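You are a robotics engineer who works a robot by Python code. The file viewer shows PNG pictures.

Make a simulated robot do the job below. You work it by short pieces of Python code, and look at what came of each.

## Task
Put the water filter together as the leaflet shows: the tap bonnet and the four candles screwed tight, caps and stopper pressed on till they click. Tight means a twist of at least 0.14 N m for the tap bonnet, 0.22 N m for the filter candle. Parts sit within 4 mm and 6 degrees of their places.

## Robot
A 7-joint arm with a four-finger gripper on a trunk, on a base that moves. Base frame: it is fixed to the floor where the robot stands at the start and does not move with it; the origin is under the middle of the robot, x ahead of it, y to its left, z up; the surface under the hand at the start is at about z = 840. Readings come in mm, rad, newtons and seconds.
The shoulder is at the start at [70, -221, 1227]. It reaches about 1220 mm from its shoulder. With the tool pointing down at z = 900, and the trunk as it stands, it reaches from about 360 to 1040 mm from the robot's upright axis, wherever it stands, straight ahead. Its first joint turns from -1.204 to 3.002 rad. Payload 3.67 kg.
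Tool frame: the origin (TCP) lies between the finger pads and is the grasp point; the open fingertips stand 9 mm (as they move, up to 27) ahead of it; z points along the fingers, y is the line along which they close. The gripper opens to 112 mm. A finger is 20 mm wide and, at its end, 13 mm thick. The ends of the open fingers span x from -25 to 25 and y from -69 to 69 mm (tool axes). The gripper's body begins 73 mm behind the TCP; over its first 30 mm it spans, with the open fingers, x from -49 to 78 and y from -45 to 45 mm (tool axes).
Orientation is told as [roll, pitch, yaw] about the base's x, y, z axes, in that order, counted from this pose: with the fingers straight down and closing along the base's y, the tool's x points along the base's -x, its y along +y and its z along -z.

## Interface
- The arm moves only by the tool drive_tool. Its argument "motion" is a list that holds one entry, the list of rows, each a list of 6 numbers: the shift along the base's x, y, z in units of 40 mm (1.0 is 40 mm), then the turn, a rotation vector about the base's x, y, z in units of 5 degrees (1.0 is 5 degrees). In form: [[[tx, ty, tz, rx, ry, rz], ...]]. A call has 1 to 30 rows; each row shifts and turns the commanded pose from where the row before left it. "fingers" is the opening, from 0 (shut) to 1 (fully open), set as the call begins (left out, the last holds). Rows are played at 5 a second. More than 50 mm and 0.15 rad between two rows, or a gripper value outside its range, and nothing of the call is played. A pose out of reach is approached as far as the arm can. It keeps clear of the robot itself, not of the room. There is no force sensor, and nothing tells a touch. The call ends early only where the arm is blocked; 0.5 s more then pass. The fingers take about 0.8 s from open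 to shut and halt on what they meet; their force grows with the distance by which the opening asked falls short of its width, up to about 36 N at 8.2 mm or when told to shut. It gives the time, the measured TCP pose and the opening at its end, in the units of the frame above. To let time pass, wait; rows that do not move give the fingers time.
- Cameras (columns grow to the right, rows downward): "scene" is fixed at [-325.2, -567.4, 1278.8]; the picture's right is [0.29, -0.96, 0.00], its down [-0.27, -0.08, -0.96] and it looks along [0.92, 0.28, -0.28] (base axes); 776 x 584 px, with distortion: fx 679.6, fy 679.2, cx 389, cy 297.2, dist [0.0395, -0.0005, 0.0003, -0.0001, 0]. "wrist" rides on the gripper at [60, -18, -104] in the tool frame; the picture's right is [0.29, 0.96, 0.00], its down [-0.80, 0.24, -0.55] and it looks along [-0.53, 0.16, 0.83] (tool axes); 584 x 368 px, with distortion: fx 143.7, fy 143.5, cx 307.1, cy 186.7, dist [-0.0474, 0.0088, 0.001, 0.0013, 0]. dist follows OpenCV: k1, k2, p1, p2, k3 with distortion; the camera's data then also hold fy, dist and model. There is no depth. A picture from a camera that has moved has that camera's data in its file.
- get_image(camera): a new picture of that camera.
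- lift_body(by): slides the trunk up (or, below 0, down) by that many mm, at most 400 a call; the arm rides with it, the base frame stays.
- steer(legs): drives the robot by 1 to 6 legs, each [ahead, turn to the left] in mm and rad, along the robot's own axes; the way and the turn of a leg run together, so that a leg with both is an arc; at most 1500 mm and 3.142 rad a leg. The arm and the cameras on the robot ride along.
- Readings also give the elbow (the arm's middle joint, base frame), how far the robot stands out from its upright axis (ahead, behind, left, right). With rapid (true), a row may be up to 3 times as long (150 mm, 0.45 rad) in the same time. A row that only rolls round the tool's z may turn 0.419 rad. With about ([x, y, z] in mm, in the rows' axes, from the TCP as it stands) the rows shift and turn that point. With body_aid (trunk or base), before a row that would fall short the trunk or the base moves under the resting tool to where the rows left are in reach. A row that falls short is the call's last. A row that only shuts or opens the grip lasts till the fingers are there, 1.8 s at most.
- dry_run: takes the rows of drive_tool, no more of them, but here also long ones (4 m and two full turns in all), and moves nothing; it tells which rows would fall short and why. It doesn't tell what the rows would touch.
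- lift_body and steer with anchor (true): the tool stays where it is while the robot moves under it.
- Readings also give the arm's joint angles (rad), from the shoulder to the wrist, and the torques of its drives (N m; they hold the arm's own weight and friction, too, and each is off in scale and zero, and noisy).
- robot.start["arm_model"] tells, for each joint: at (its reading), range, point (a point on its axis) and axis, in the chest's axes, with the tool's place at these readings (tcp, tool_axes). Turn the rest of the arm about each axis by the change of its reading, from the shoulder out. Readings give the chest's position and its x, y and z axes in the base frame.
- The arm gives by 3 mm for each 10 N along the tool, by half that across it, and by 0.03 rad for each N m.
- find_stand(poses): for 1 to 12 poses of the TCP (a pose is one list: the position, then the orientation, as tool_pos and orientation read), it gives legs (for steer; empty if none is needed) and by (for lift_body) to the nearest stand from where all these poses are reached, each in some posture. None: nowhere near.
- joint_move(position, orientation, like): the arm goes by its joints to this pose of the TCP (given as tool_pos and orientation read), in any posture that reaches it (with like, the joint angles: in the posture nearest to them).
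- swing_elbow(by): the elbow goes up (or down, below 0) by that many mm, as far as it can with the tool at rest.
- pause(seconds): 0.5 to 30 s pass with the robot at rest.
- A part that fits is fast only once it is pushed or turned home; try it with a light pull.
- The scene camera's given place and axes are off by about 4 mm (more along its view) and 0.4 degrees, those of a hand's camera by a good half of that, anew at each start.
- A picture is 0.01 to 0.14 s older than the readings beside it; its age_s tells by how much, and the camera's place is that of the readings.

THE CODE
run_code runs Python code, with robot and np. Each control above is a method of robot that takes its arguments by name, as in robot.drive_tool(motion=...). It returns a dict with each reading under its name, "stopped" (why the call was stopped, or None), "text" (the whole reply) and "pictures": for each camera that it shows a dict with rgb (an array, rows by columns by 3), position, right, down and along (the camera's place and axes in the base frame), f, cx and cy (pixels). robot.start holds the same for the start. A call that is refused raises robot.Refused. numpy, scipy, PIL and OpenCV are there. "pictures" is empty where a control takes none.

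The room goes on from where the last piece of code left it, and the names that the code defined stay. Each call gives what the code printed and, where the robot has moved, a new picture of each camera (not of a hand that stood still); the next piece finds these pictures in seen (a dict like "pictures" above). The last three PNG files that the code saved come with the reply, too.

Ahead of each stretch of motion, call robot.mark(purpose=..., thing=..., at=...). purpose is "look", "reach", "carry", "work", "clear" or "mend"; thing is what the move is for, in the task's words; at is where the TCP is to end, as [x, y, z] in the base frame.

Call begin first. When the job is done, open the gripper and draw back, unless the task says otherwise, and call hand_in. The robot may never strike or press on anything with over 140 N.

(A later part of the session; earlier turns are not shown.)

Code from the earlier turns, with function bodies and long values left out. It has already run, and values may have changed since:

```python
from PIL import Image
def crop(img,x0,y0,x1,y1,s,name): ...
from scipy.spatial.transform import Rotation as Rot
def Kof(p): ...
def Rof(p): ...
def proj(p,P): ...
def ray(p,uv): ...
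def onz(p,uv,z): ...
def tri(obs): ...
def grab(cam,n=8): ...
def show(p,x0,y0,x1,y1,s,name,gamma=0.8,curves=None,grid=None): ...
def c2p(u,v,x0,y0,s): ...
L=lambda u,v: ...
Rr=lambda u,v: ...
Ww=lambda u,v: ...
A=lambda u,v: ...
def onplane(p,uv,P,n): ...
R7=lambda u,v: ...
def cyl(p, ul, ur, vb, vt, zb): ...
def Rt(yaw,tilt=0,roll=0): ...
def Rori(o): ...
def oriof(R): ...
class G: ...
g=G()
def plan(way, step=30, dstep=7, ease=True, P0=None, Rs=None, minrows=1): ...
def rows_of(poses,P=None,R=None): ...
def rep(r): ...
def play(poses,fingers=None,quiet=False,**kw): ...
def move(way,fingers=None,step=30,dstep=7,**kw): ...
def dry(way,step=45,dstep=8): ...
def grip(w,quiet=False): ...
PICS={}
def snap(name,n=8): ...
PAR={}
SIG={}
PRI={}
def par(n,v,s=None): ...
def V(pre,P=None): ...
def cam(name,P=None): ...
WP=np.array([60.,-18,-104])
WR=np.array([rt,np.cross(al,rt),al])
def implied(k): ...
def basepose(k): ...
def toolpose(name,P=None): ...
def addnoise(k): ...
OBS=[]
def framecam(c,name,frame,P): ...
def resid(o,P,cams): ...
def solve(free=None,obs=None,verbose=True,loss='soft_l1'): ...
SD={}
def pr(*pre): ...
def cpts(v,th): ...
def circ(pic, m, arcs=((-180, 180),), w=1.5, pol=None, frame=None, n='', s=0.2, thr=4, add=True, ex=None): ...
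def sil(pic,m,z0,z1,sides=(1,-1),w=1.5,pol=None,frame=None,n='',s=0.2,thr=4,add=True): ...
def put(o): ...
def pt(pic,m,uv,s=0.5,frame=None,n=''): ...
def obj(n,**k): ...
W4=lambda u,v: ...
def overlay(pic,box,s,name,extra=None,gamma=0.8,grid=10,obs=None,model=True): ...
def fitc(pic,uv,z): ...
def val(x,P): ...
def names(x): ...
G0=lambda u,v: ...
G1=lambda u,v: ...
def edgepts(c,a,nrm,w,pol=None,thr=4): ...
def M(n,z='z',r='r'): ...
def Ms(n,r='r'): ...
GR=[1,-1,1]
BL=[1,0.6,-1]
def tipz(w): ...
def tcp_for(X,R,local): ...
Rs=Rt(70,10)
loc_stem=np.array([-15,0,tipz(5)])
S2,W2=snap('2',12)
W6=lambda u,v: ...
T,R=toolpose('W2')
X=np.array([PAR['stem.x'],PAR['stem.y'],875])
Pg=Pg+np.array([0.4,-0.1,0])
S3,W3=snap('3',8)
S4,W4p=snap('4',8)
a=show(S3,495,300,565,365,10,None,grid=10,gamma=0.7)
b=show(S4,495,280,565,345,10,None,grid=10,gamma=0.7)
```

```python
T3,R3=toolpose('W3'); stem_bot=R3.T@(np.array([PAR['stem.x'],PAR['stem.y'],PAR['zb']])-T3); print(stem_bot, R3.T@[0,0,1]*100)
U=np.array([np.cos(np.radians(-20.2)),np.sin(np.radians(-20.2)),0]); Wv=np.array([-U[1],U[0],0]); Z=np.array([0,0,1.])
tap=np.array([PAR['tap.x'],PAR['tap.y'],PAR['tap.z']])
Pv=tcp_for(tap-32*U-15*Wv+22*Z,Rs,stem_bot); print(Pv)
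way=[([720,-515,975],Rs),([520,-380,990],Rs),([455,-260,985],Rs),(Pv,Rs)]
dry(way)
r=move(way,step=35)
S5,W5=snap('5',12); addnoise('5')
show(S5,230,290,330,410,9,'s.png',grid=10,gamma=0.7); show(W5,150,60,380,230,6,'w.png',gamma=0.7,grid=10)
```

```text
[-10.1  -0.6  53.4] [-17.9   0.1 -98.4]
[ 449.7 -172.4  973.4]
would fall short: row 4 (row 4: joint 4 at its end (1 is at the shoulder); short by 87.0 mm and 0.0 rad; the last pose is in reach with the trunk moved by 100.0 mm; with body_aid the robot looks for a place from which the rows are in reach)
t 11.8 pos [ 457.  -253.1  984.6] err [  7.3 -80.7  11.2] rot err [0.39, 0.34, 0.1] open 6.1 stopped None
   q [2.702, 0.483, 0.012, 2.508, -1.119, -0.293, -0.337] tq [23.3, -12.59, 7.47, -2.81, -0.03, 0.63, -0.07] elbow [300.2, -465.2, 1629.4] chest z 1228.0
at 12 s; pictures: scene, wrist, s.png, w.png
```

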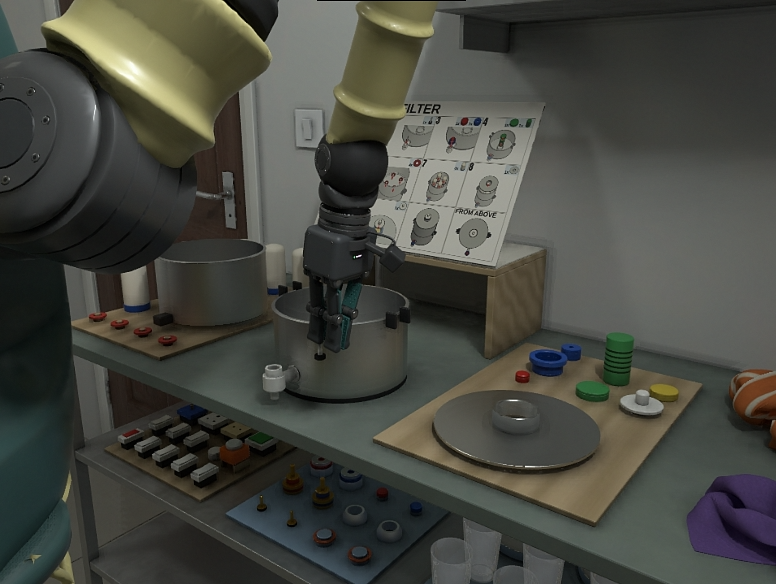

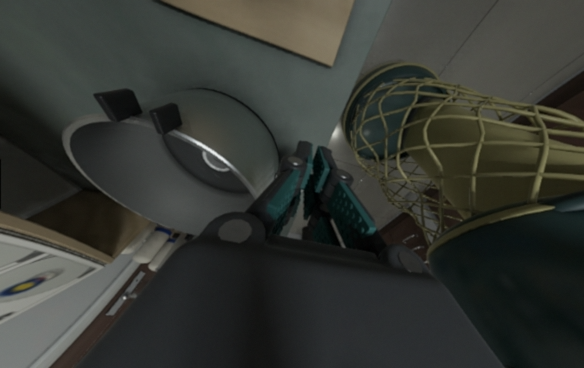

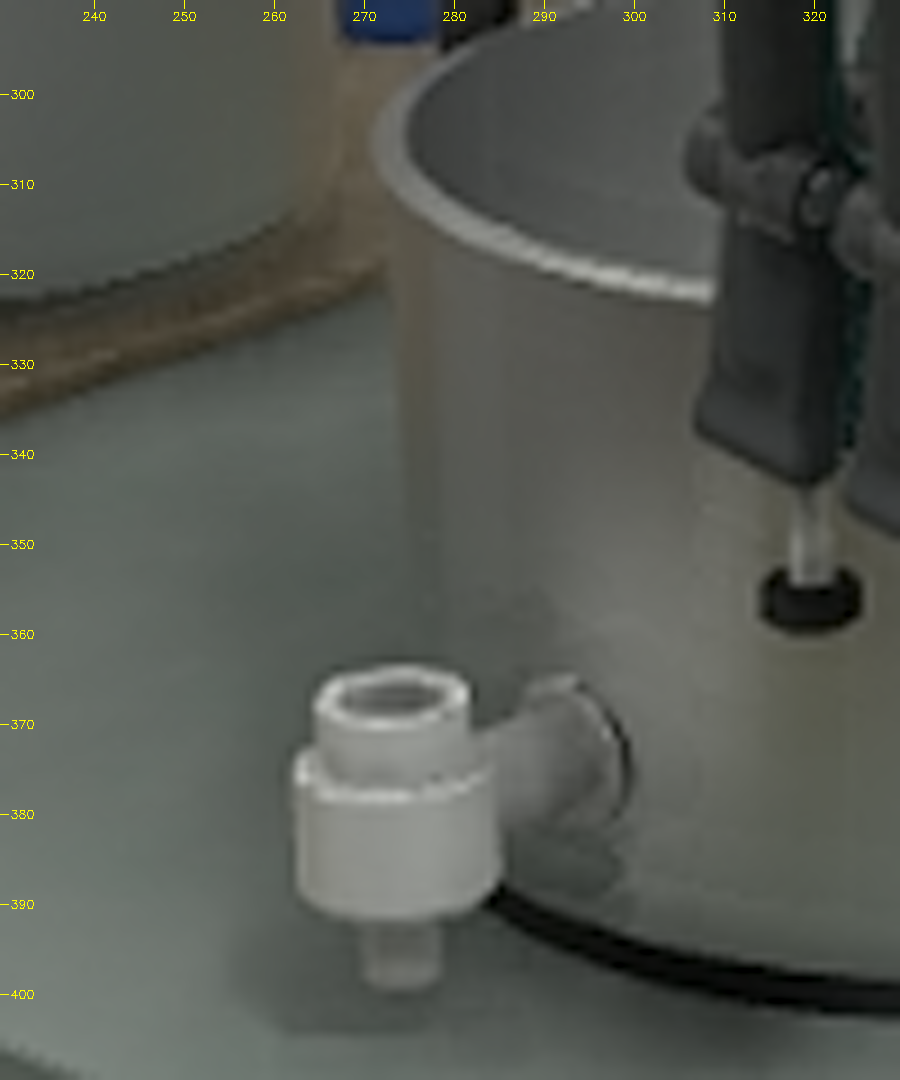

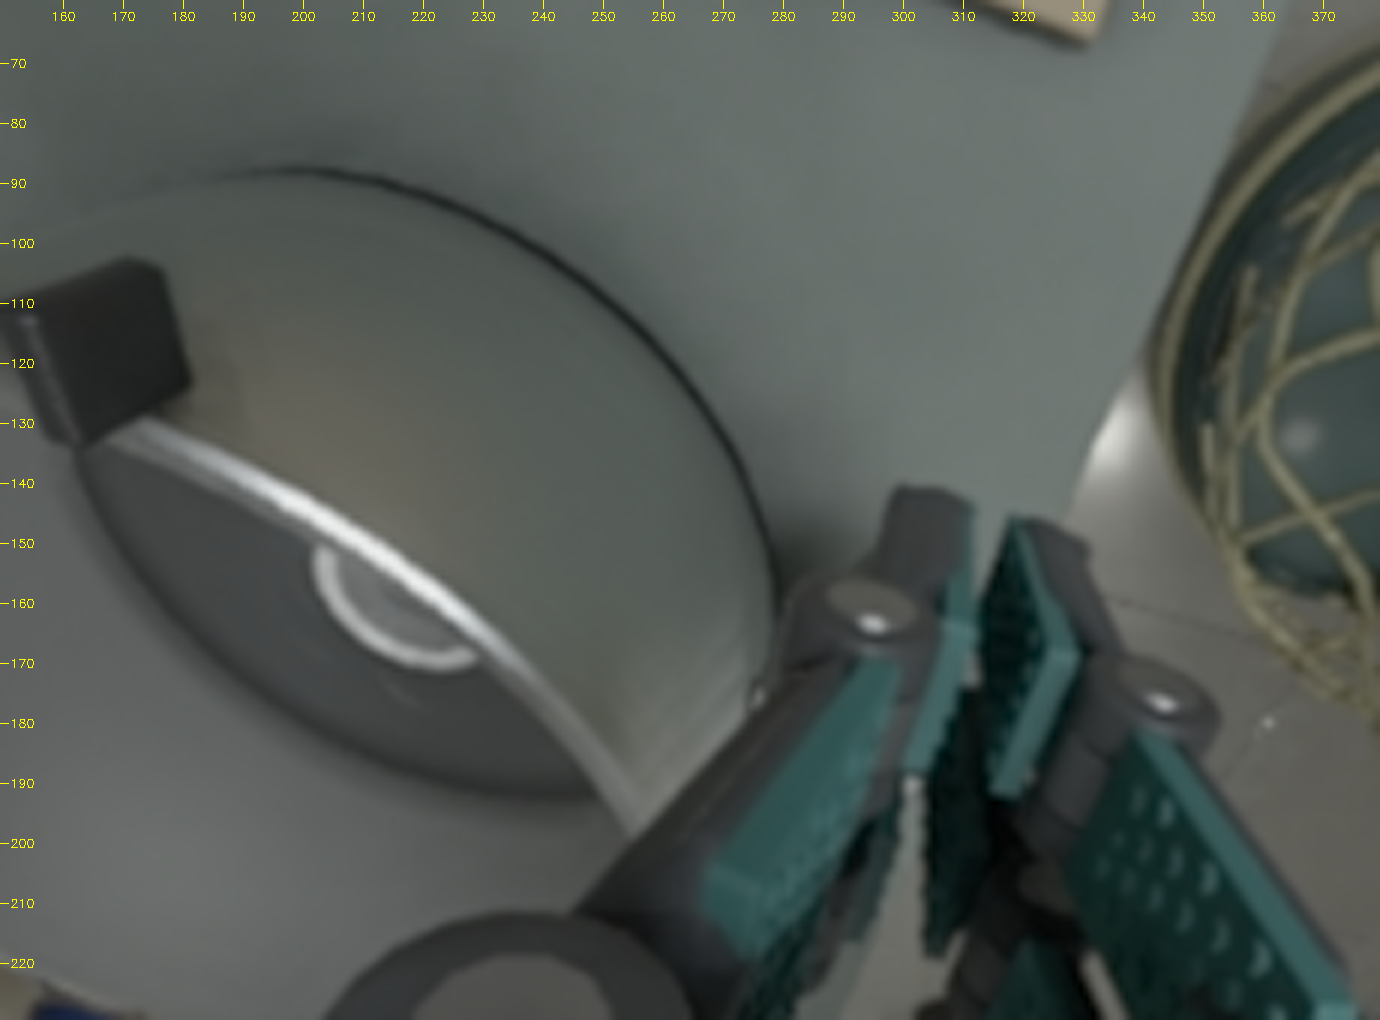

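```python
print(g.last['text'])
def resync():
    k=sorted(PICS,key=lambda n:0)[-1]
    g.P=np.array(g.last['tool_pos'],float)
resync()
def move(way,fingers=None,step=30,dstep=7,check=True,**kw):
    poses=plan(way,step,dstep)
    if check and not kw.get('body_aid'):
        t=robot.dry_run(motion=[rows_of(poses[::max(1,int(np.ceil(len(poses)/29)))][:-1]+[poses[-1]])])['text']
        if 'every row is in reach' not in t: raise RuntimeError(t)
    return play(poses,fingers,**kw)
r=robot.lift_body(by=100,anchor=True); g.last=r; rep(r); resync()
r=move([(Pv,Rs)],step=35)
S6,W6p=snap('6',12); addnoise('6')
show(S6,230,290,330,410,9,'s.png',grid=10,gamma=0.7); show(W6p,150,60,380,230,6,'w.png',gamma=0.7,grid=10)
```

```text
time_s: 11.8
tool_pos: [457.0, -253.1, 984.6]
orientation: [0.008, -0.179, 1.222]
opening: 6.1
joint angles: [2.702, 0.483, 0.012, 2.508, -1.119, -0.293, -0.337]
joint torques: [23.3, -12.59, 7.47, -2.81, -0.03, 0.63, -0.07]
elbow: [300.2, -465.2, 1629.4]
out of reach, approached as far as the arm can: row 15 (row 15: joint 4 at its end (1 is at the shoulder); short by 36.0 mm and 0.0 rad)
joints allow a turn about the tool's z of: [5.585, -2.967]
trunk travel left (down, up): [-675.0, 165.0]
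robot x, y, heading: [-0.4, -3.5, 0.003]
stands out: [513.0, 280.0, 300.0, 551.0]
chest position: [1.2, -1.5, 1228.0]
chest axes: [[1.0, -0.0002, -0.0002], [0.0002, 1.0, 0.0011], [0.0002, -0.0011, 1.0]]
t 14.0 pos [ 457.7 -252.5  985.9] err [0.7 0.6 1.3] rot err [0.27, 0.32, 0.2] open 6.1 stopped None
   q [2.409, 0.089, -0.147, 2.47, -1.168, 0.225, -0.23] tq [29.99, -2.34, 0.35, 1.21, -0.1, 0.74, 0.03] elbow [443.0, -274.0, 1685.6] chest z 1324.0
t 15.3 pos [ 449.3 -171.6  973.9] err [-0.4  0.8  0.5] rot err [0.21, 0.34, 0.2] open 6.1 stopped None
   q [2.374, -0.117, -0.016, 2.489, -0.963, 0.318, -0.204] tq [30.16, 2.77, -0.75, 1.26, -0.12, 0.74, 0.05] elbow [456.5, -160.4, 1668.8] chest z 1324.0
at 15 s; pictures: scene, wrist, s.png, w.png
```

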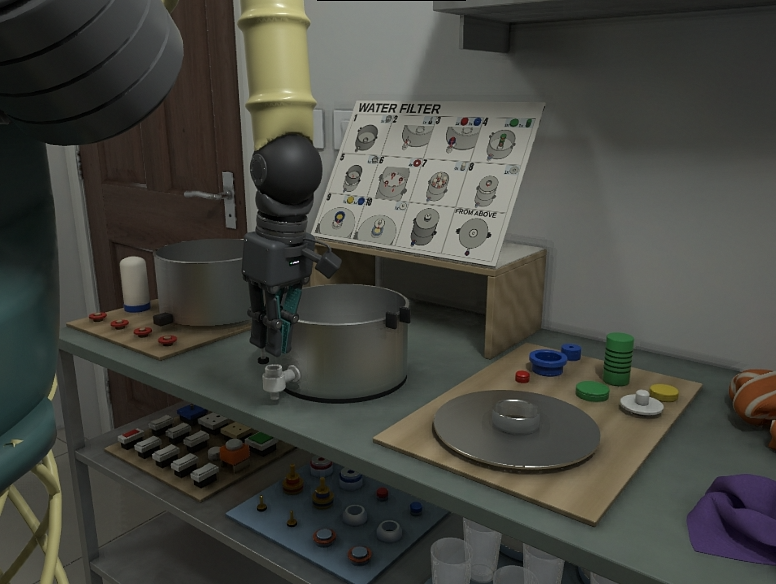

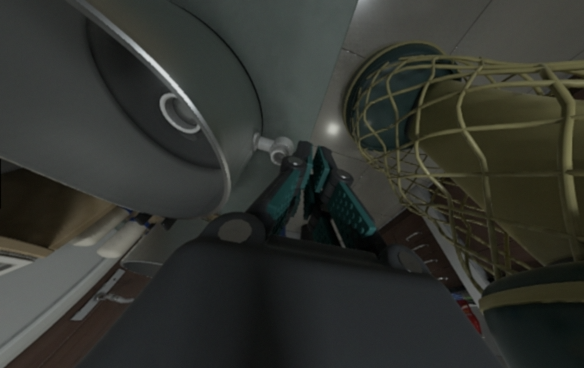

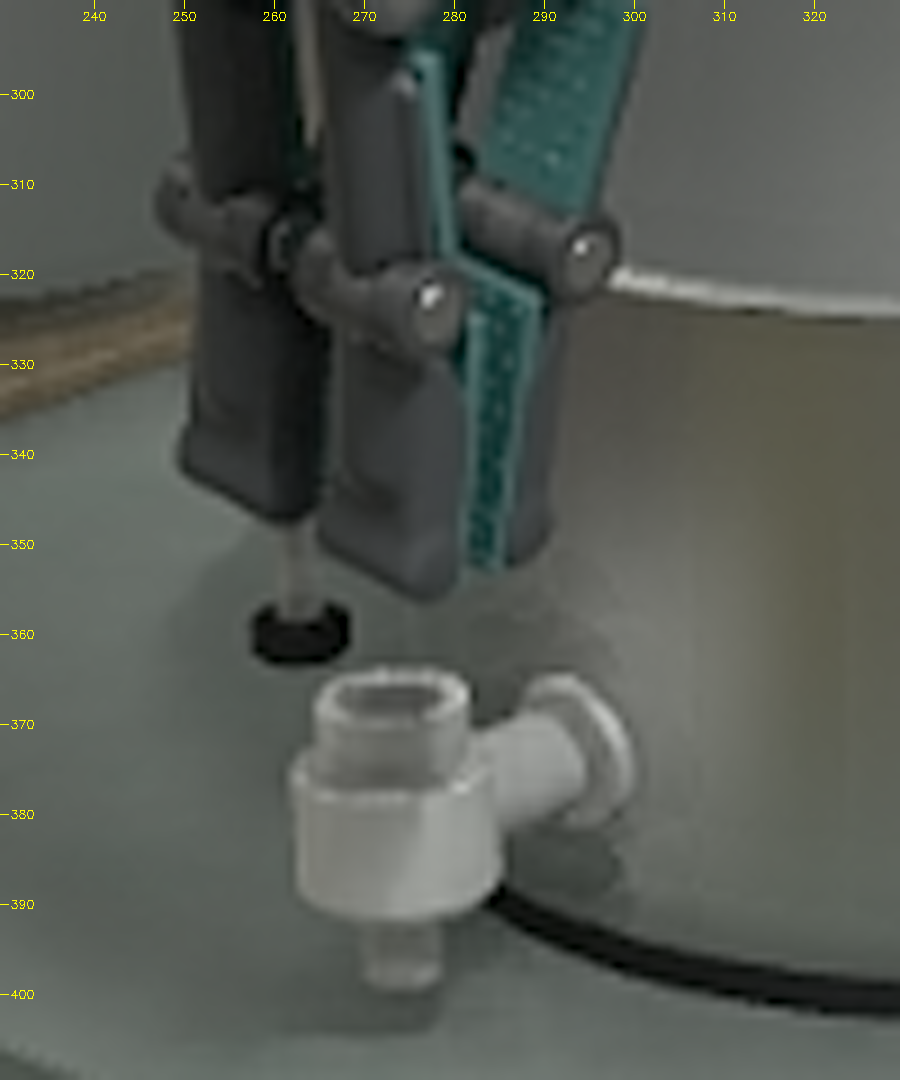

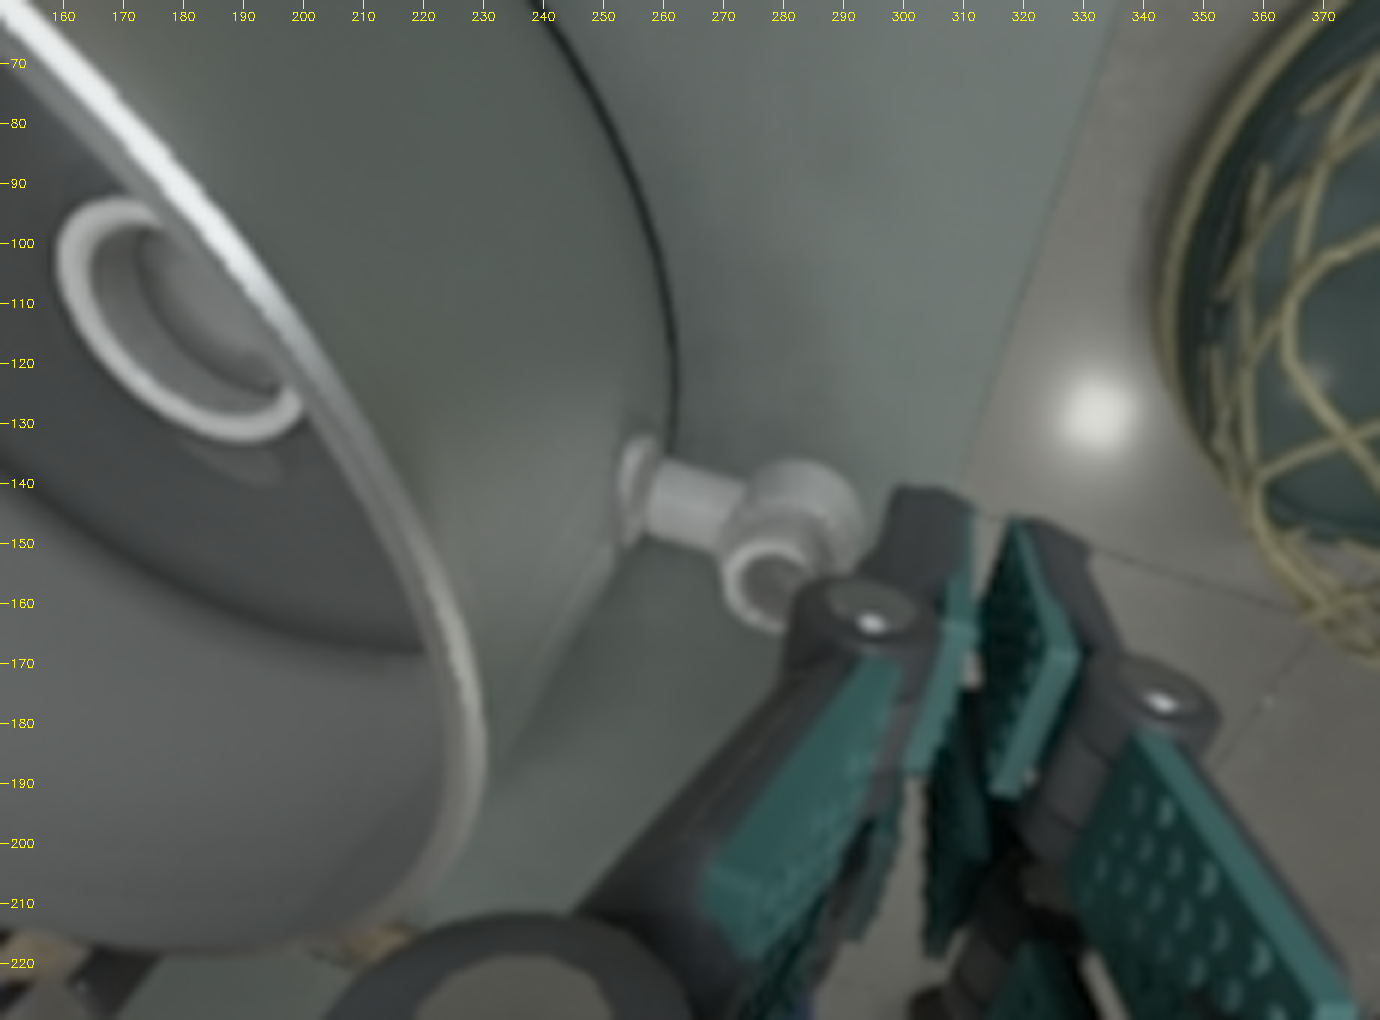

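```python
FR={'tool':np.eye(3)}
def framecam(c,name,frame,P):
    if frame is None: return c
    T,R=toolpose(name,P); R=R@FR[frame]; d=dict(c); d['position']=R.T@(c['position']-T)
    for k in ('right','down','along'): d[k]=R.T@c[k]
    return d
import inspect
src_=open(inspect.getsourcefile(solve)).read() if False else None
def solve(free=None,obs=None,verbose=True,only=None):
    obs=OBS if obs is None else obs
    pics=sorted({o['pic'] for o in obs})
    if free is None:
        free=set(n for o in obs for n in names(o['m']))|{f'{a}{i}' for a in('wp','wr','sp','sr') for i in range(3)}
        for o in obs:
            if o['pic'][0]=='W' or o.get('frame'):
                free|={f"n{o['pic'][1:]}{a}{i}" for a in 'pr' for i in range(3)}
    free=sorted(n for n in free if n in PAR and SIG[n]!=0)
    iscam=[('.' not in n and n!='zb' and n!='zt') for n in free]
    sc=np.array([0.002 if (c and n[-2]=='r') else 1. for n,c in zip(free,iscam)])
    def dep(o,n):
        if n in names(o['m']): return True
        if n[:2] in('wp','wr') and len(n)==3: return o['pic'][0]=='W'
        if n[:2] in('sp','sr') and len(n)==3: return o['pic'][0]=='S'
        return n[:-2]=='n'+o['pic'][1:] and (o['pic'][0]=='W' or bool(o.get('frame')))
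    D=[[i for i,o in enumerate(obs) if dep(o,n)] for n in free]
    P=dict(PAR); sig=np.array([SIG[n] or 300. for n in free]); pri=np.array([PRI[n] for n in free]); x=np.array([PAR[n] for n in free])
    for it in range(10):
        P.update(zip(free,x)); cams={p:cam(p,P) for p in pics}
        rs=[resid(o,P,cams) for o in obs]; ix=np.r_[0,np.cumsum([len(r) for r in rs])]; r=np.concatenate(rs)
        if it in(0,1,3):
            J=np.zeros((len(r),len(free)))
            for j,n in enumerate(free):
                h=sc[j]*1e-3; P[n]+=h
                cm={p:cam(p,P) for p in {obs[i]['pic'] for i in D[j]}} if iscam[j] else cams
                for i in D[j]: J[ix[i]:ix[i+1],j]=(resid(obs[i],P,cm)-rs[i])/h
                P[n]-=h
        px=np.concatenate([np.abs(q)*o['s']/o.get('c',0.5) for q,o in zip(rs,obs)])
        w=1/np.sqrt(1+px**2) if it<4 else 1/(1+px**2)
        Hh=J.T@(J*w[:,None])+np.diag(1/sig**2); dx=-np.linalg.solve(Hh,J.T@(r*w)+(x-pri)/sig**2); x+=dx
        if it>4 and np.abs(dx/sc).max()<0.01: break
    PAR.update(zip(free,map(float,x))); sd=dict(zip(free,np.sqrt(np.diag(np.linalg.inv(Hh))))); SD.update(sd)
    if verbose:
        cams={p:cam(p) for p in pics}
        print('; '.join(f"{o['pic']}:{o.get('n','')} {np.sqrt(np.mean((resid(o,PAR,cams)*o['s'])**2)):.2f}" for o in obs if only is None or o['pic'][1:] in only))
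def mkframe(name,pic):
    FR[name]=toolpose(pic)[1].T.copy()
def inframe(name,pic,X):
    T,R=toolpose(pic); return (R@FR[name]).T@(np.array(X,float)-T)
def fromframe(name,pic,x):
    T,R=toolpose(pic); return T+(R@FR[name])@np.array(x,float)
def XYZ(n,z='z'): return np.array([PAR[n+'.x'],PAR[n+'.y'],PAR[n+'.'+z] if z!='zb' else PAR['zb']])
mkframe('hs','W3'); x=inframe('hs','W3',XYZ('stem','zb')); obj('hs',x=x[0],y=x[1],z=x[2]); print(x)
par('zt',840.5); par('pot.rf',103); par('pot.zf',842)
obj('sock',x=627.6,y=-204.6,z=860,r=25,ri=20)
Wa=lambda u,v:c2p(u,v,150,60,6)
so=[Wa(57,262),Wa(120,197),Wa(240,441),Wa(303,405),Wa(115,370)]
for z in (850,855,860,865): print(z,fitc('W6',so,z),fitc('W0',[c2p(u,v,280,90,10) for u,v in [(418,635),(520,540),(607,625),(505,731)]],z))
```

```text
[  7.1  18.2 -50.8]
850 [ 640.9 -199.2   28.4] [ 632.5 -200.1   28.5]
855 [ 636.2 -200.4   27.7] [ 630.9 -201.5   28.2]
860 [ 631.5 -201.7   27.1] [ 629.3 -202.9   27.8]
865 [ 626.8 -202.9   26.4] [ 627.7 -204.2   27.5]
at 15 s; pictures: none, as the robot has not moved
```

```python
obj('sock',x=628.3,y=-203.3,z=863.5,r=26.3,ri=20.5,rm=23.5); par('tap.ri',8.3)
for it in range(2):
    circ('W6',M('tap',r='rm'),[(-150,70)],pol='ridge',w=2); circ('W6',M('tap',r='ri'),[(-150,70)],pol=1,w=1.5)
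    sil('W6',Ms('tap','rb'),872,886,pol=-1,sides=(1,),w=1.5)
    circ('W0',M('sock',r='rm'),pol='ridge',s=0.3); circ('W6',M('sock',r='rm'),[(75,280)],pol='ridge',w=2.5); circ('W5',M('sock',r='rm'),[(100,260)],pol='ridge',w=2)
    circ('W6',M('sock'),[(85,275)],pol=-1,w=2.5); circ('W6',M('sock',r='ri'),[(85,275)],pol=1,w=2.5)
    for p in('W5','W6'): circ(p,M('pot','zf','rf'),[(-35,40)],pol='valley',w=2.5,s=0.3)
    circ('S0',M('pot','zf','rf'),[(-50,70)],pol='valley',w=2,s=0.3)
    for p in('S4','S5','S6'):
        sil(p,['hs.x','hs.y','stem.rb'],PAR['hs.z']+1,PAR['hs.z']+4,pol=1,frame='hs',w=2); circ(p,['hs.x','hs.y','hs.z','stem.rb'],[(-50,50)],pol=1,frame='hs',w=2,n='hsb')
    circ('S0',M('stem','zb','rb'),[(-50,50)],pol=1,n='stemb')
    put(dict(t='pt',pic='S3',m=['hs.x','hs.y','hs.z'],uv=proj(cam('S3'),[XYZ('stem','zb')])[0],s=0.3,n='link',frame='hs',c=1.))
    PRI['hs.x'],PRI['hs.y']=x[0],x[1]; SIG['hs.x']=SIG['hs.y']=0.8
    solve(verbose=it==1,only='3456')
pr('wp','wr','sp','sr','zb','pot','tap','sock','hs','stem')
sb=fromframe('hs','W6',XYZ('hs')); print('stem bottom',sb,'to tap',XYZ('tap')-sb, 'tool',toolpose('W6')[0]-g.P)
overlay('W6',(150,60,320,180),8,'b.png'); overlay('S6',(245,345,305,400),14,'a.png')
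```

```text
W6:tap.rm 0.18; W6:tap.ri 0.11; W6:sock.rm 0.32; W5:sock.rm 0.14; W6:sock.r 0.34; W6:sock.ri 0.15; W5:pot.rf 0.20; W6:pot.rf 0.13; S4:silstem.rb 0.09; S4:hsb 0.15; S5:silstem.rb 0.23; S5:hsb 0.16; S6:silstem.rb 0.05; S6:hsb 0.56; S3:link 0.12
wp0=1.22±0.36  wp1=-0.18±0.27  wp2=1.76±0.65
wr0=-0.0007±0.0013  wr1=-0.0077±0.0017  wr2=-0.0025±0.0014
sp0=-4.29±1.21  sp1=-2.13±1.60  sp2=2.55±1.33
sr0=-0.0059±0.0010  sr1=0.0082±0.0011  sr2=-0.0018±0.0015
zb=847.25±0.75
pot.x=627.61±0.53  pot.y=-203.74±0.50  pot.z=962.93±0.70  pot.r=104.62±0.32  pot.rw=103.00±0.00  pot.rf=105.70±0.54  pot.zf=840.96±0.81
tap.x=492.14±0.44  tap.y=-150.83±0.52  tap.z=900.17±0.76  tap.r=11.91±0.17  tap.rm=10.03±0.14  tap.rb=16.26±0.21  tap.ri=8.49±0.18
sock.x=627.96±0.80  sock.y=-203.69±0.54  sock.z=864.39±1.14  sock.r=26.77±0.23  sock.ri=20.54±0.19  sock.rm=24.75±0.19
hs.x=7.52±0.67  hs.y=18.47±0.41  hs.z=-49.87±0.70
stem.x=797.53±0.48  stem.y=-470.59±0.43  stem.z=886.16±1.00  stem.r=2.98±0.12  stem.rb=7.54±0.08
stem bottom [ 457.2 -153.8  922.8] to tap [ 35.    3.  -22.6] tool [ 0.4  0.2 -0.7]
at 15 s; pictures: b.png, a.png
```

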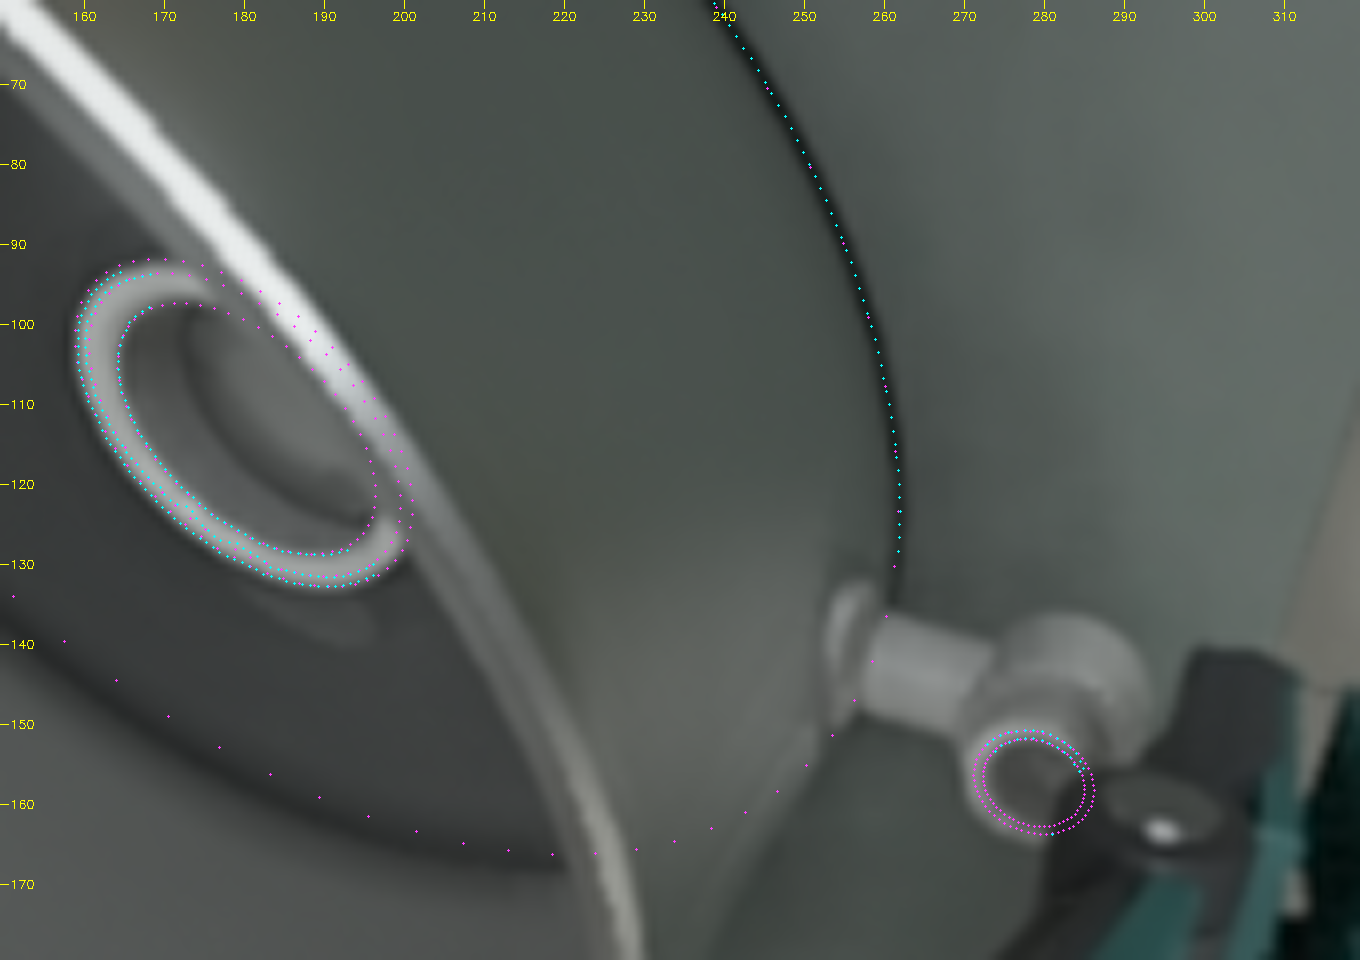

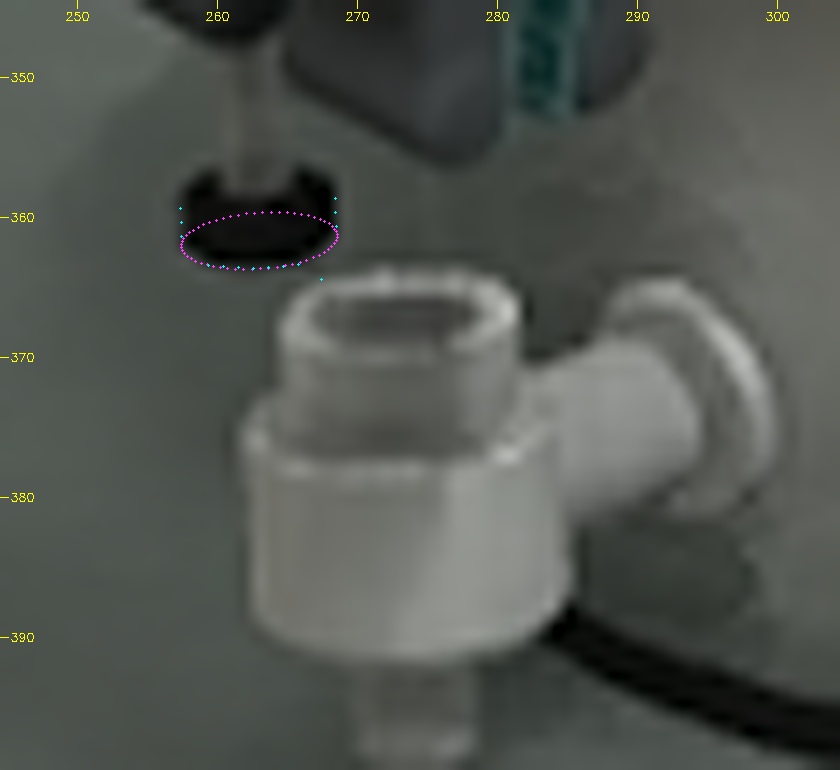

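```python
OBS[:]=[o for o in OBS if not(o['pic'] in('W6','W5') and o['n']=='sock.rm')]
par('sock.rm',23.7); par('tap.rm2',10); par('tap.ro',12)
for it in range(2):
    circ('W6',M('tap',r='rm'),[(-30,190)],pol='ridge',w=2); circ('W6',M('tap',r='ri'),[(-30,190)],pol=1,w=1.5); circ('W6',M('tap',r='r'),[(80,190)],pol=-1,w=1.5)
    circ('W5',M('sock'),[(100,260)],pol=-1,w=2); circ('W5',M('sock',r='ri'),[(100,260)],pol=1,w=2)
    solve(verbose=it==1,only='3456')
pr('wp','wr','sp','sr','zb','pot','tap','sock','hs','stem')
sb=fromframe('hs','W6',XYZ('hs')); print('stem bottom',sb,'to tap',XYZ('tap')-sb, 'tool',toolpose('W6')[0]-g.P)
overlay('W6',(250,130,310,180),14,'b.png')
```

```text
W6:sock.r 0.35; W6:sock.ri 0.16; W5:pot.rf 0.13; W6:pot.rf 0.11; S4:silstem.rb 0.09; S4:hsb 0.15; S5:silstem.rb 0.23; S5:hsb 0.16; S6:silstem.rb 0.05; S6:hsb 0.57; S3:link 0.13; W6:tap.rm 0.12; W6:tap.ri 0.20; W6:tap.r 0.16; W5:sock.r 0.16; W5:sock.ri 0.17
wp0=1.07±0.36  wp1=-0.10±0.27  wp2=1.66±0.65
wr0=-0.0004±0.0013  wr1=-0.0064±0.0017  wr2=-0.0026±0.0013
sp0=-4.34±1.21  sp1=-1.96±1.60  sp2=2.56±1.32
sr0=-0.0059±0.0009  sr1=0.0082±0.0011  sr2=-0.0020±0.0015
zb=847.26±0.75
pot.x=627.49±0.53  pot.y=-203.89±0.49  pot.z=962.97±0.70  pot.r=104.59±0.32  pot.rw=103.00±0.00  pot.rf=105.64±0.52  pot.zf=840.99±0.80
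tap.x=491.89±0.44  tap.y=-150.96±0.52  tap.z=900.31±0.76  tap.r=12.04±0.12  tap.rm=10.14±0.11  tap.rb=16.26±0.21  tap.ri=8.35±0.14  tap.rm2=10.00±0.00  tap.ro=12.00±0.00
sock.x=626.59±0.70  sock.y=-204.18±0.53  sock.z=866.04±1.06  sock.r=26.68±0.24  sock.ri=20.35±0.21  sock.rm=23.55±0.35
hs.x=7.43±0.67  hs.y=18.47±0.41  hs.z=-49.86±0.70
stem.x=797.43±0.48  stem.y=-470.64±0.43  stem.z=886.15±1.00  stem.r=2.98±0.12  stem.rb=7.54±0.08
stem bottom [ 457.1 -153.9  922.9] to tap [ 34.8   2.9 -22.6] tool [ 0.3  0.2 -0.6]
at 15 s; pictures: b.png
```

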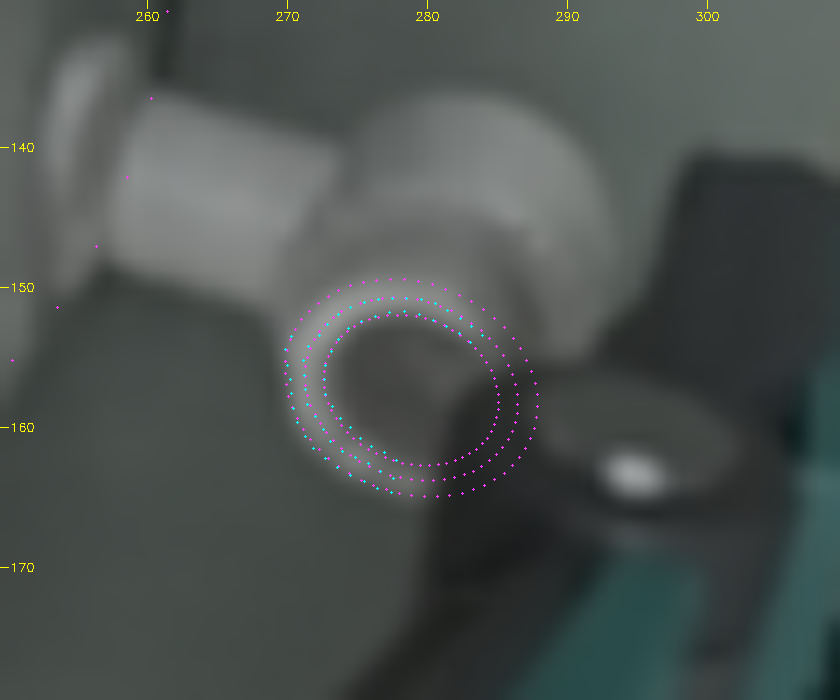

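```python
Pa=toolpose('W6')[0]+np.array([35.2,2.8,-19.6])
r=move([(Pa+[-6,0,10],Rs),(Pa,Rs)],step=15)
S7,W7=snap('7',10); addnoise('7')
for it in range(2):
    sil('S7',['hs.x','hs.y','stem.rb'],PAR['hs.z']+1,PAR['hs.z']+4,pol=1,frame='hs',w=2); circ('S7',['hs.x','hs.y','hs.z','stem.rb'],[(-50,50)],pol=1,frame='hs',w=2,n='hsb',s=0.5)
    solve(verbose=it==1,only='7')
sb=fromframe('hs','W7',XYZ('hs')); print('stem bottom',sb,'to tap',XYZ('tap')-sb, 'tool',toolpose('W7')[0]-g.P,basepose('7')[0]-g.P)
overlay('S7',(245,340,305,400),14,'a.png')
```

```text
t 16.6 pos [ 485.2 -169.5  953.3] err [ 0.  -0.   0.1] rot err [0.25, 0.45, 0.22] open 6.1 stopped None
   q [2.323, -0.075, 0.003, 2.402, -0.991, 0.257, -0.183] tq [32.49, 1.44, -0.43, 1.18, -0.05, 0.67, -0.15] elbow [469.9, -184.1, 1651.0] chest z 1324.0
S7:silstem.rb 0.09; S7:hsb 0.99
stem bottom [ 492.2 -151.   902.9] to tap [-0.2  0.  -2.5] tool [-0.   0.  -0.4] [ 0.2 -0.1 -0.1]
at 17 s; pictures: scene, wrist, a.png
```

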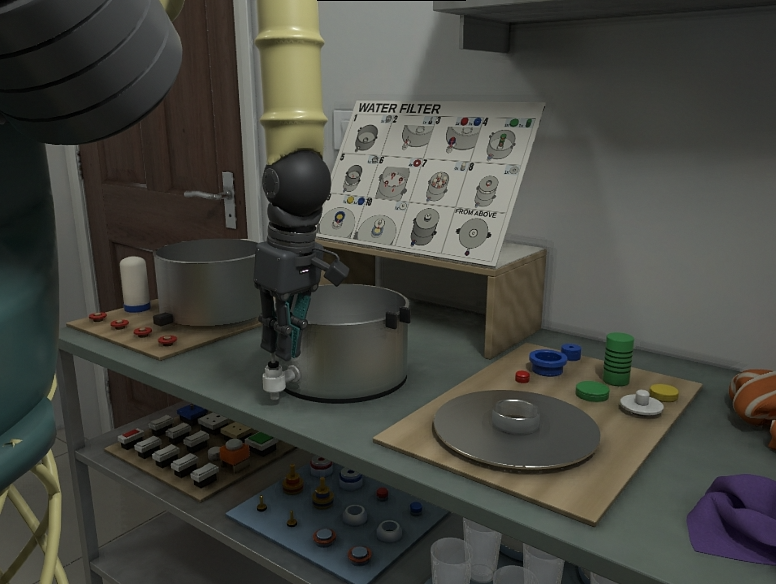

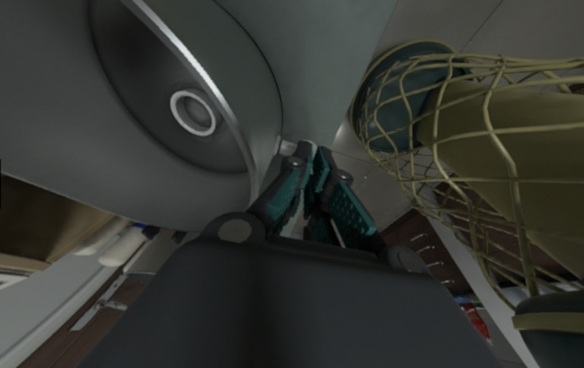

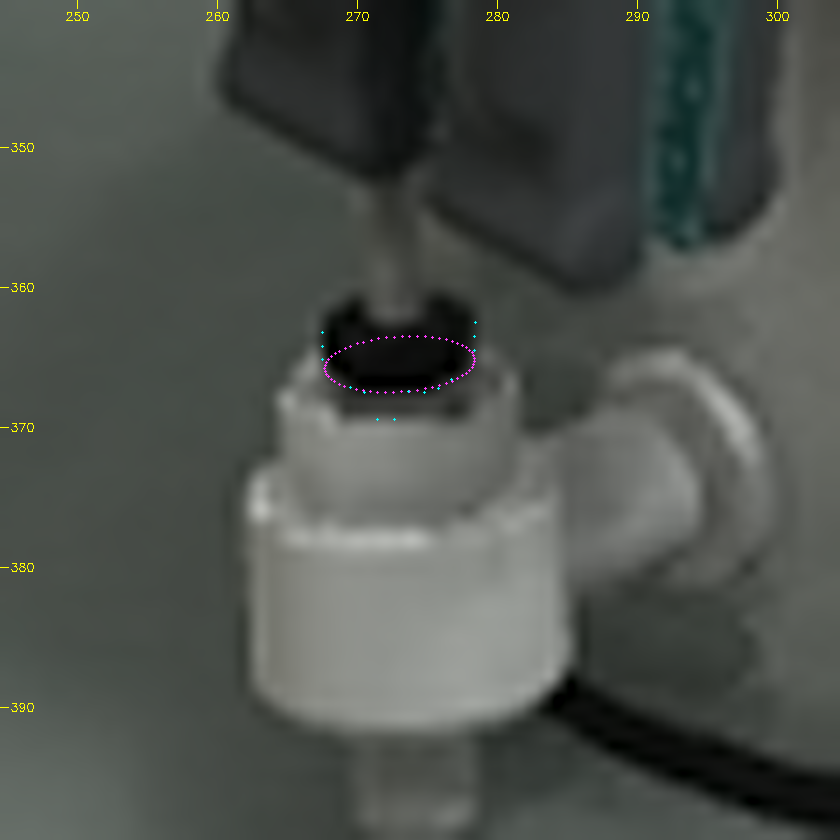

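```python
r=move([(Pa+[0,0,-12],Rs)],step=6)
s=grab('scene',6); a=show(s,250,340,305,400,10,None,grid=10)
ok=abs(r['tool_pos'][2]-g.P[2])<1.3
if ok:
    r=move([(Pa+[0,0,-19],Rs)],step=5)
s=grab('scene',6); b=show(s,250,340,305,400,10,None,grid=10)
Image.fromarray(np.hstack([a,b])).save('a.png')
```

```text
t 17.4 pos [ 486.2 -169.2  939.9] err [ 1.   0.3 -1.3] rot err [0.27, 0.32, 0.26] open 6.1 stopped None
   q [2.293, -0.098, -0.01, 2.391, -0.972, 0.288, -0.195] tq [32.3, 1.92, -0.19, 1.76, 0.05, 0.81, 0.14] elbow [481.2, -171.7, 1640.2] chest z 1324.0
at 17 s; pictures: scene, wrist, a.png
```

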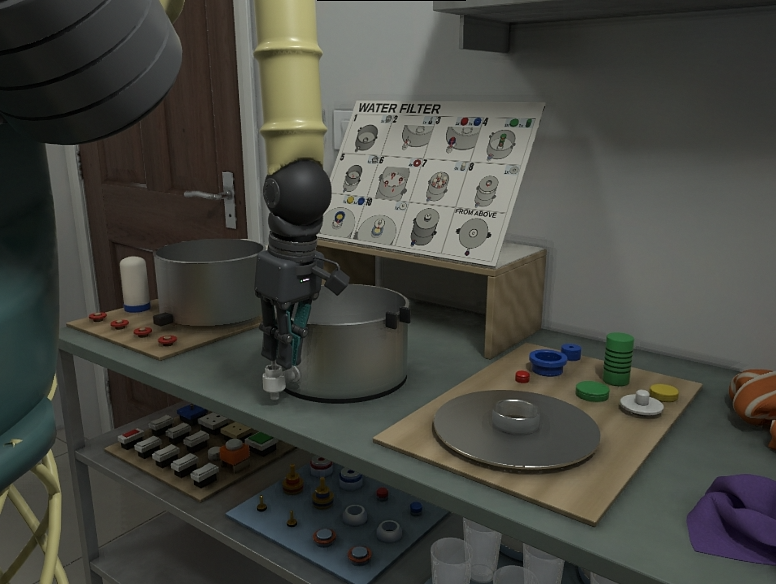

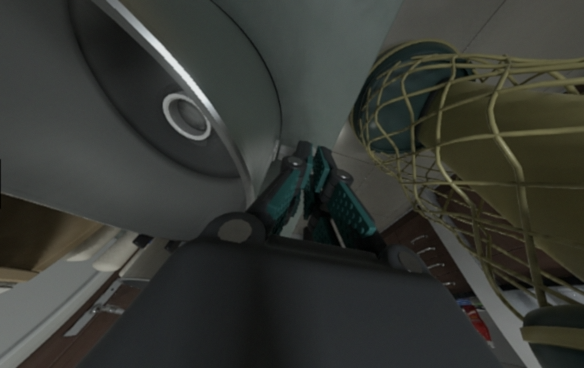

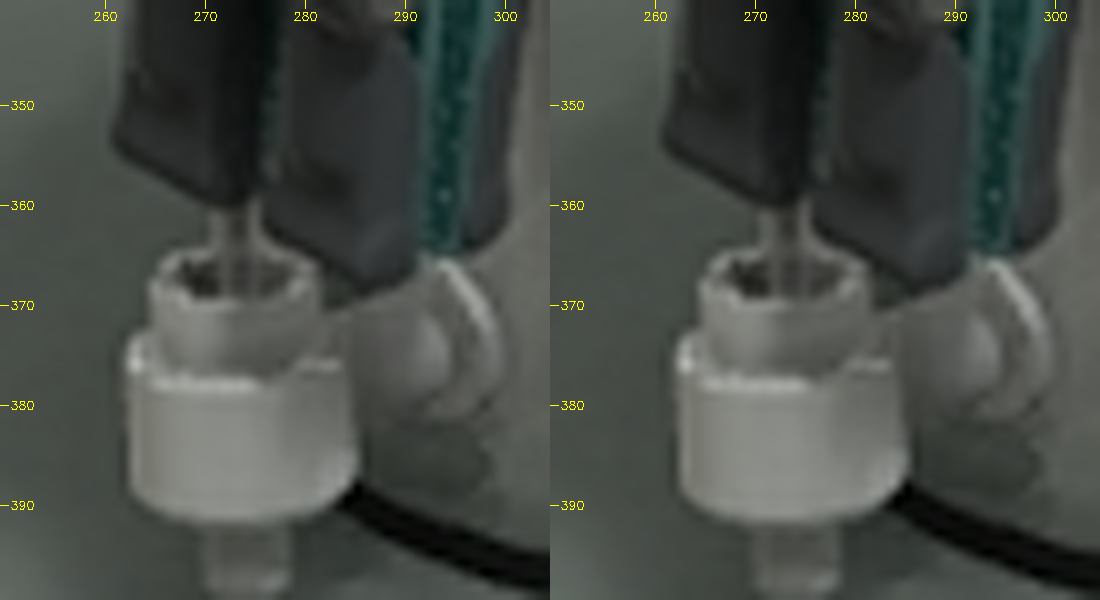

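```python
def now(r=None):
    r=g.last if r is None else r
    T2,R2=np.array(r['tool_pos'],float),Rori(r['orientation'])
    q=robot.get_image(camera='wrist')['pictures']['wrist']
    R1=Rof(q).T@WR; T1=q['position']-R1@WP
    return (T1+T2)/2,Rot.from_matrix([R1,R2]).mean().as_matrix()
def rep(r):
    P,R=now(r)
    e=np.degrees(Rot.from_matrix(R@g.R.T).as_rotvec())
    print('t',r['time_s'],'pos',P,'err',P-g.P,'rot err',np.round(e,2).tolist(),'open',r['opening'],'stopped',r['stopped'])
    print('   q',r['joint angles'],'tq',r['joint torques'],'elbow',r['elbow'],'chest z',r['chest position'][2])
rep(g.last)
r=move([(Pa+[0,0,-24],Rs)],step=5)
s=grab('scene',6); b=show(s,250,340,305,400,10,None,grid=10)
Image.fromarray(np.hstack([a,b])).save('a.png')
```

```text
t 17.4 pos [ 486.1 -169.2  939.7] err [ 0.9  0.3 -1.5] rot err [0.26, 0.34, 0.27] open 6.1 stopped None
   q [2.293, -0.098, -0.01, 2.391, -0.972, 0.288, -0.195] tq [32.3, 1.92, -0.19, 1.76, 0.05, 0.81, 0.14] elbow [481.2, -171.7, 1640.2] chest z 1324.0
t 18.5 pos [ 484.4 -168.4  937.5] err [-0.8  1.   8.3] rot err [1.15, -0.22, 0.2] open 6.1 stopped None
   q [2.281, -0.103, -0.021, 2.391, -0.963, 0.319, -0.208] tq [22.71, 1.21, -0.29, 2.26, 0.08, -1.11, -0.02] elbow [485.5, -169.9, 1634.3] chest z 1323.7
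at 18 s; pictures: scene, wrist, a.png
```

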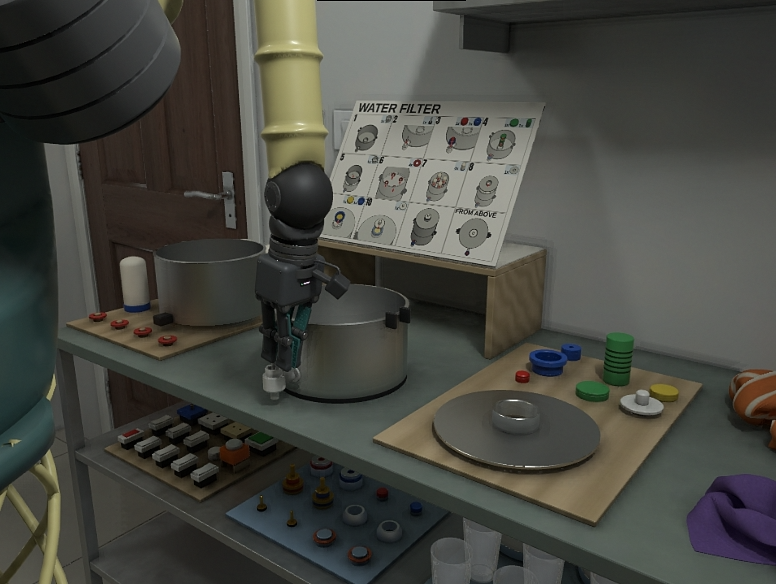

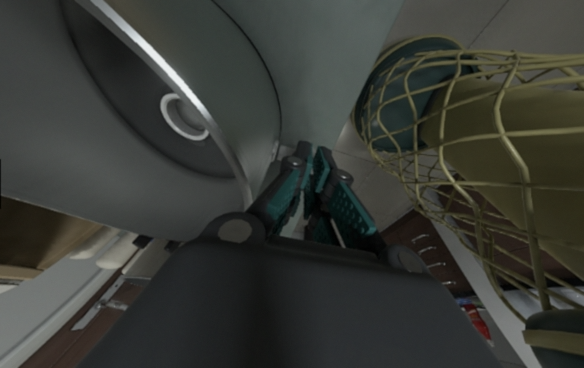

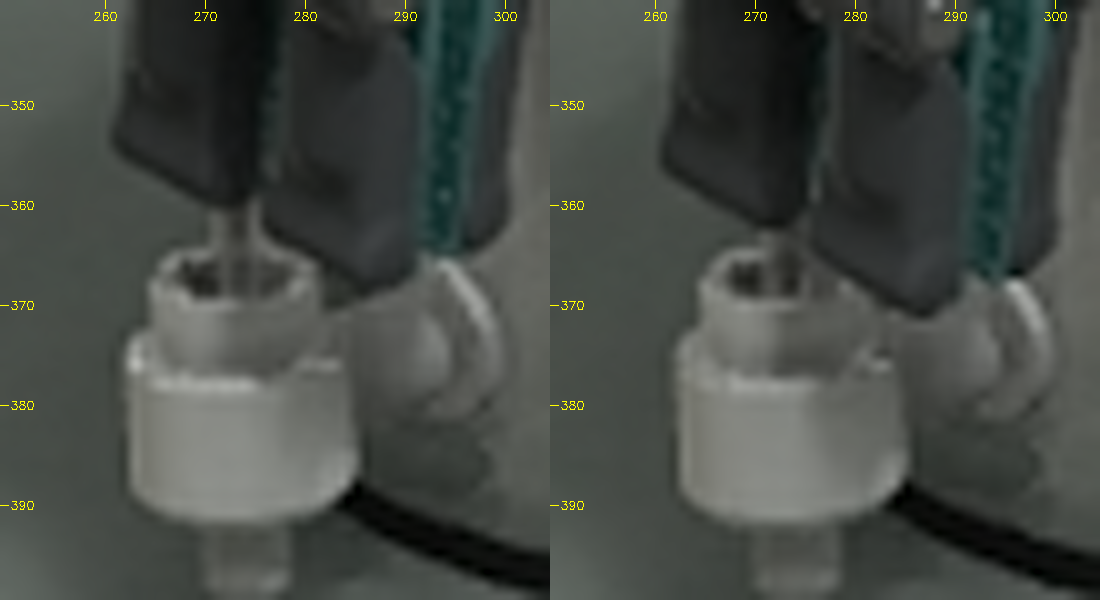

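```python
robot.mark(purpose='clear',thing='tap stem',at=[486,-175,990])
r=move([(Pa+[0.3,0,-14.8],Rs)],step=10)
r=grip(18)
r=move([(Pa+[0,0,15],Rs),(Pa+[0,0,75]-8*U,Rs)],step=25)
robot.mark(purpose='reach',thing='tap bonnet',at=[798,-555,880])
S8,W8=snap('8',10); addnoise('8')
show(S8,245,330,305,400,14,'a.png',grid=10); show(W8,150,20,380,230,6,'w.png',gamma=0.7,grid=10)
```

```text
t 19.4 pos [ 484.6 -167.7  937.7] err [-0.9  1.8 -0.7] rot err [0.28, 0.38, 0.14] open 6.1 stopped None
   q [2.286, -0.103, -0.01, 2.389, -0.965, 0.293, -0.199] tq [31.8, 2.19, -0.98, 1.42, 0.17, 0.6, 0.05] elbow [483.5, -172.1, 1637.1] chest z 1322.8
t 20.2 pos [ 485.4 -169.4  937. ] err [-0.1  0.  -1.4] rot err [0.33, 0.33, 0.31] open 17.8 stopped None
   q [2.286, -0.101, -0.012, 2.388, -0.967, 0.293, -0.199] tq [32.34, 2.1, 0.27, 0.58, -0.08, 0.6, -0.06] elbow [486.7, -170.2, 1633.2] chest z 1322.9
t 21.7 pos [ 477.1 -166.8 1025.5] err [-0.6 -0.1 -2.7] rot err [0.17, 0.26, 0.13] open 17.8 stopped None
   q [2.498, 0.096, 0.094, 2.463, -1.087, 0.037, -0.122] tq [29.02, -0.62, 3.36, -1.28, -0.08, 0.75, -0.14] elbow [407.8, -267.4, 1720.7] chest z 1325.1
at 22 s; pictures: scene, wrist, a.png, w.png
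```

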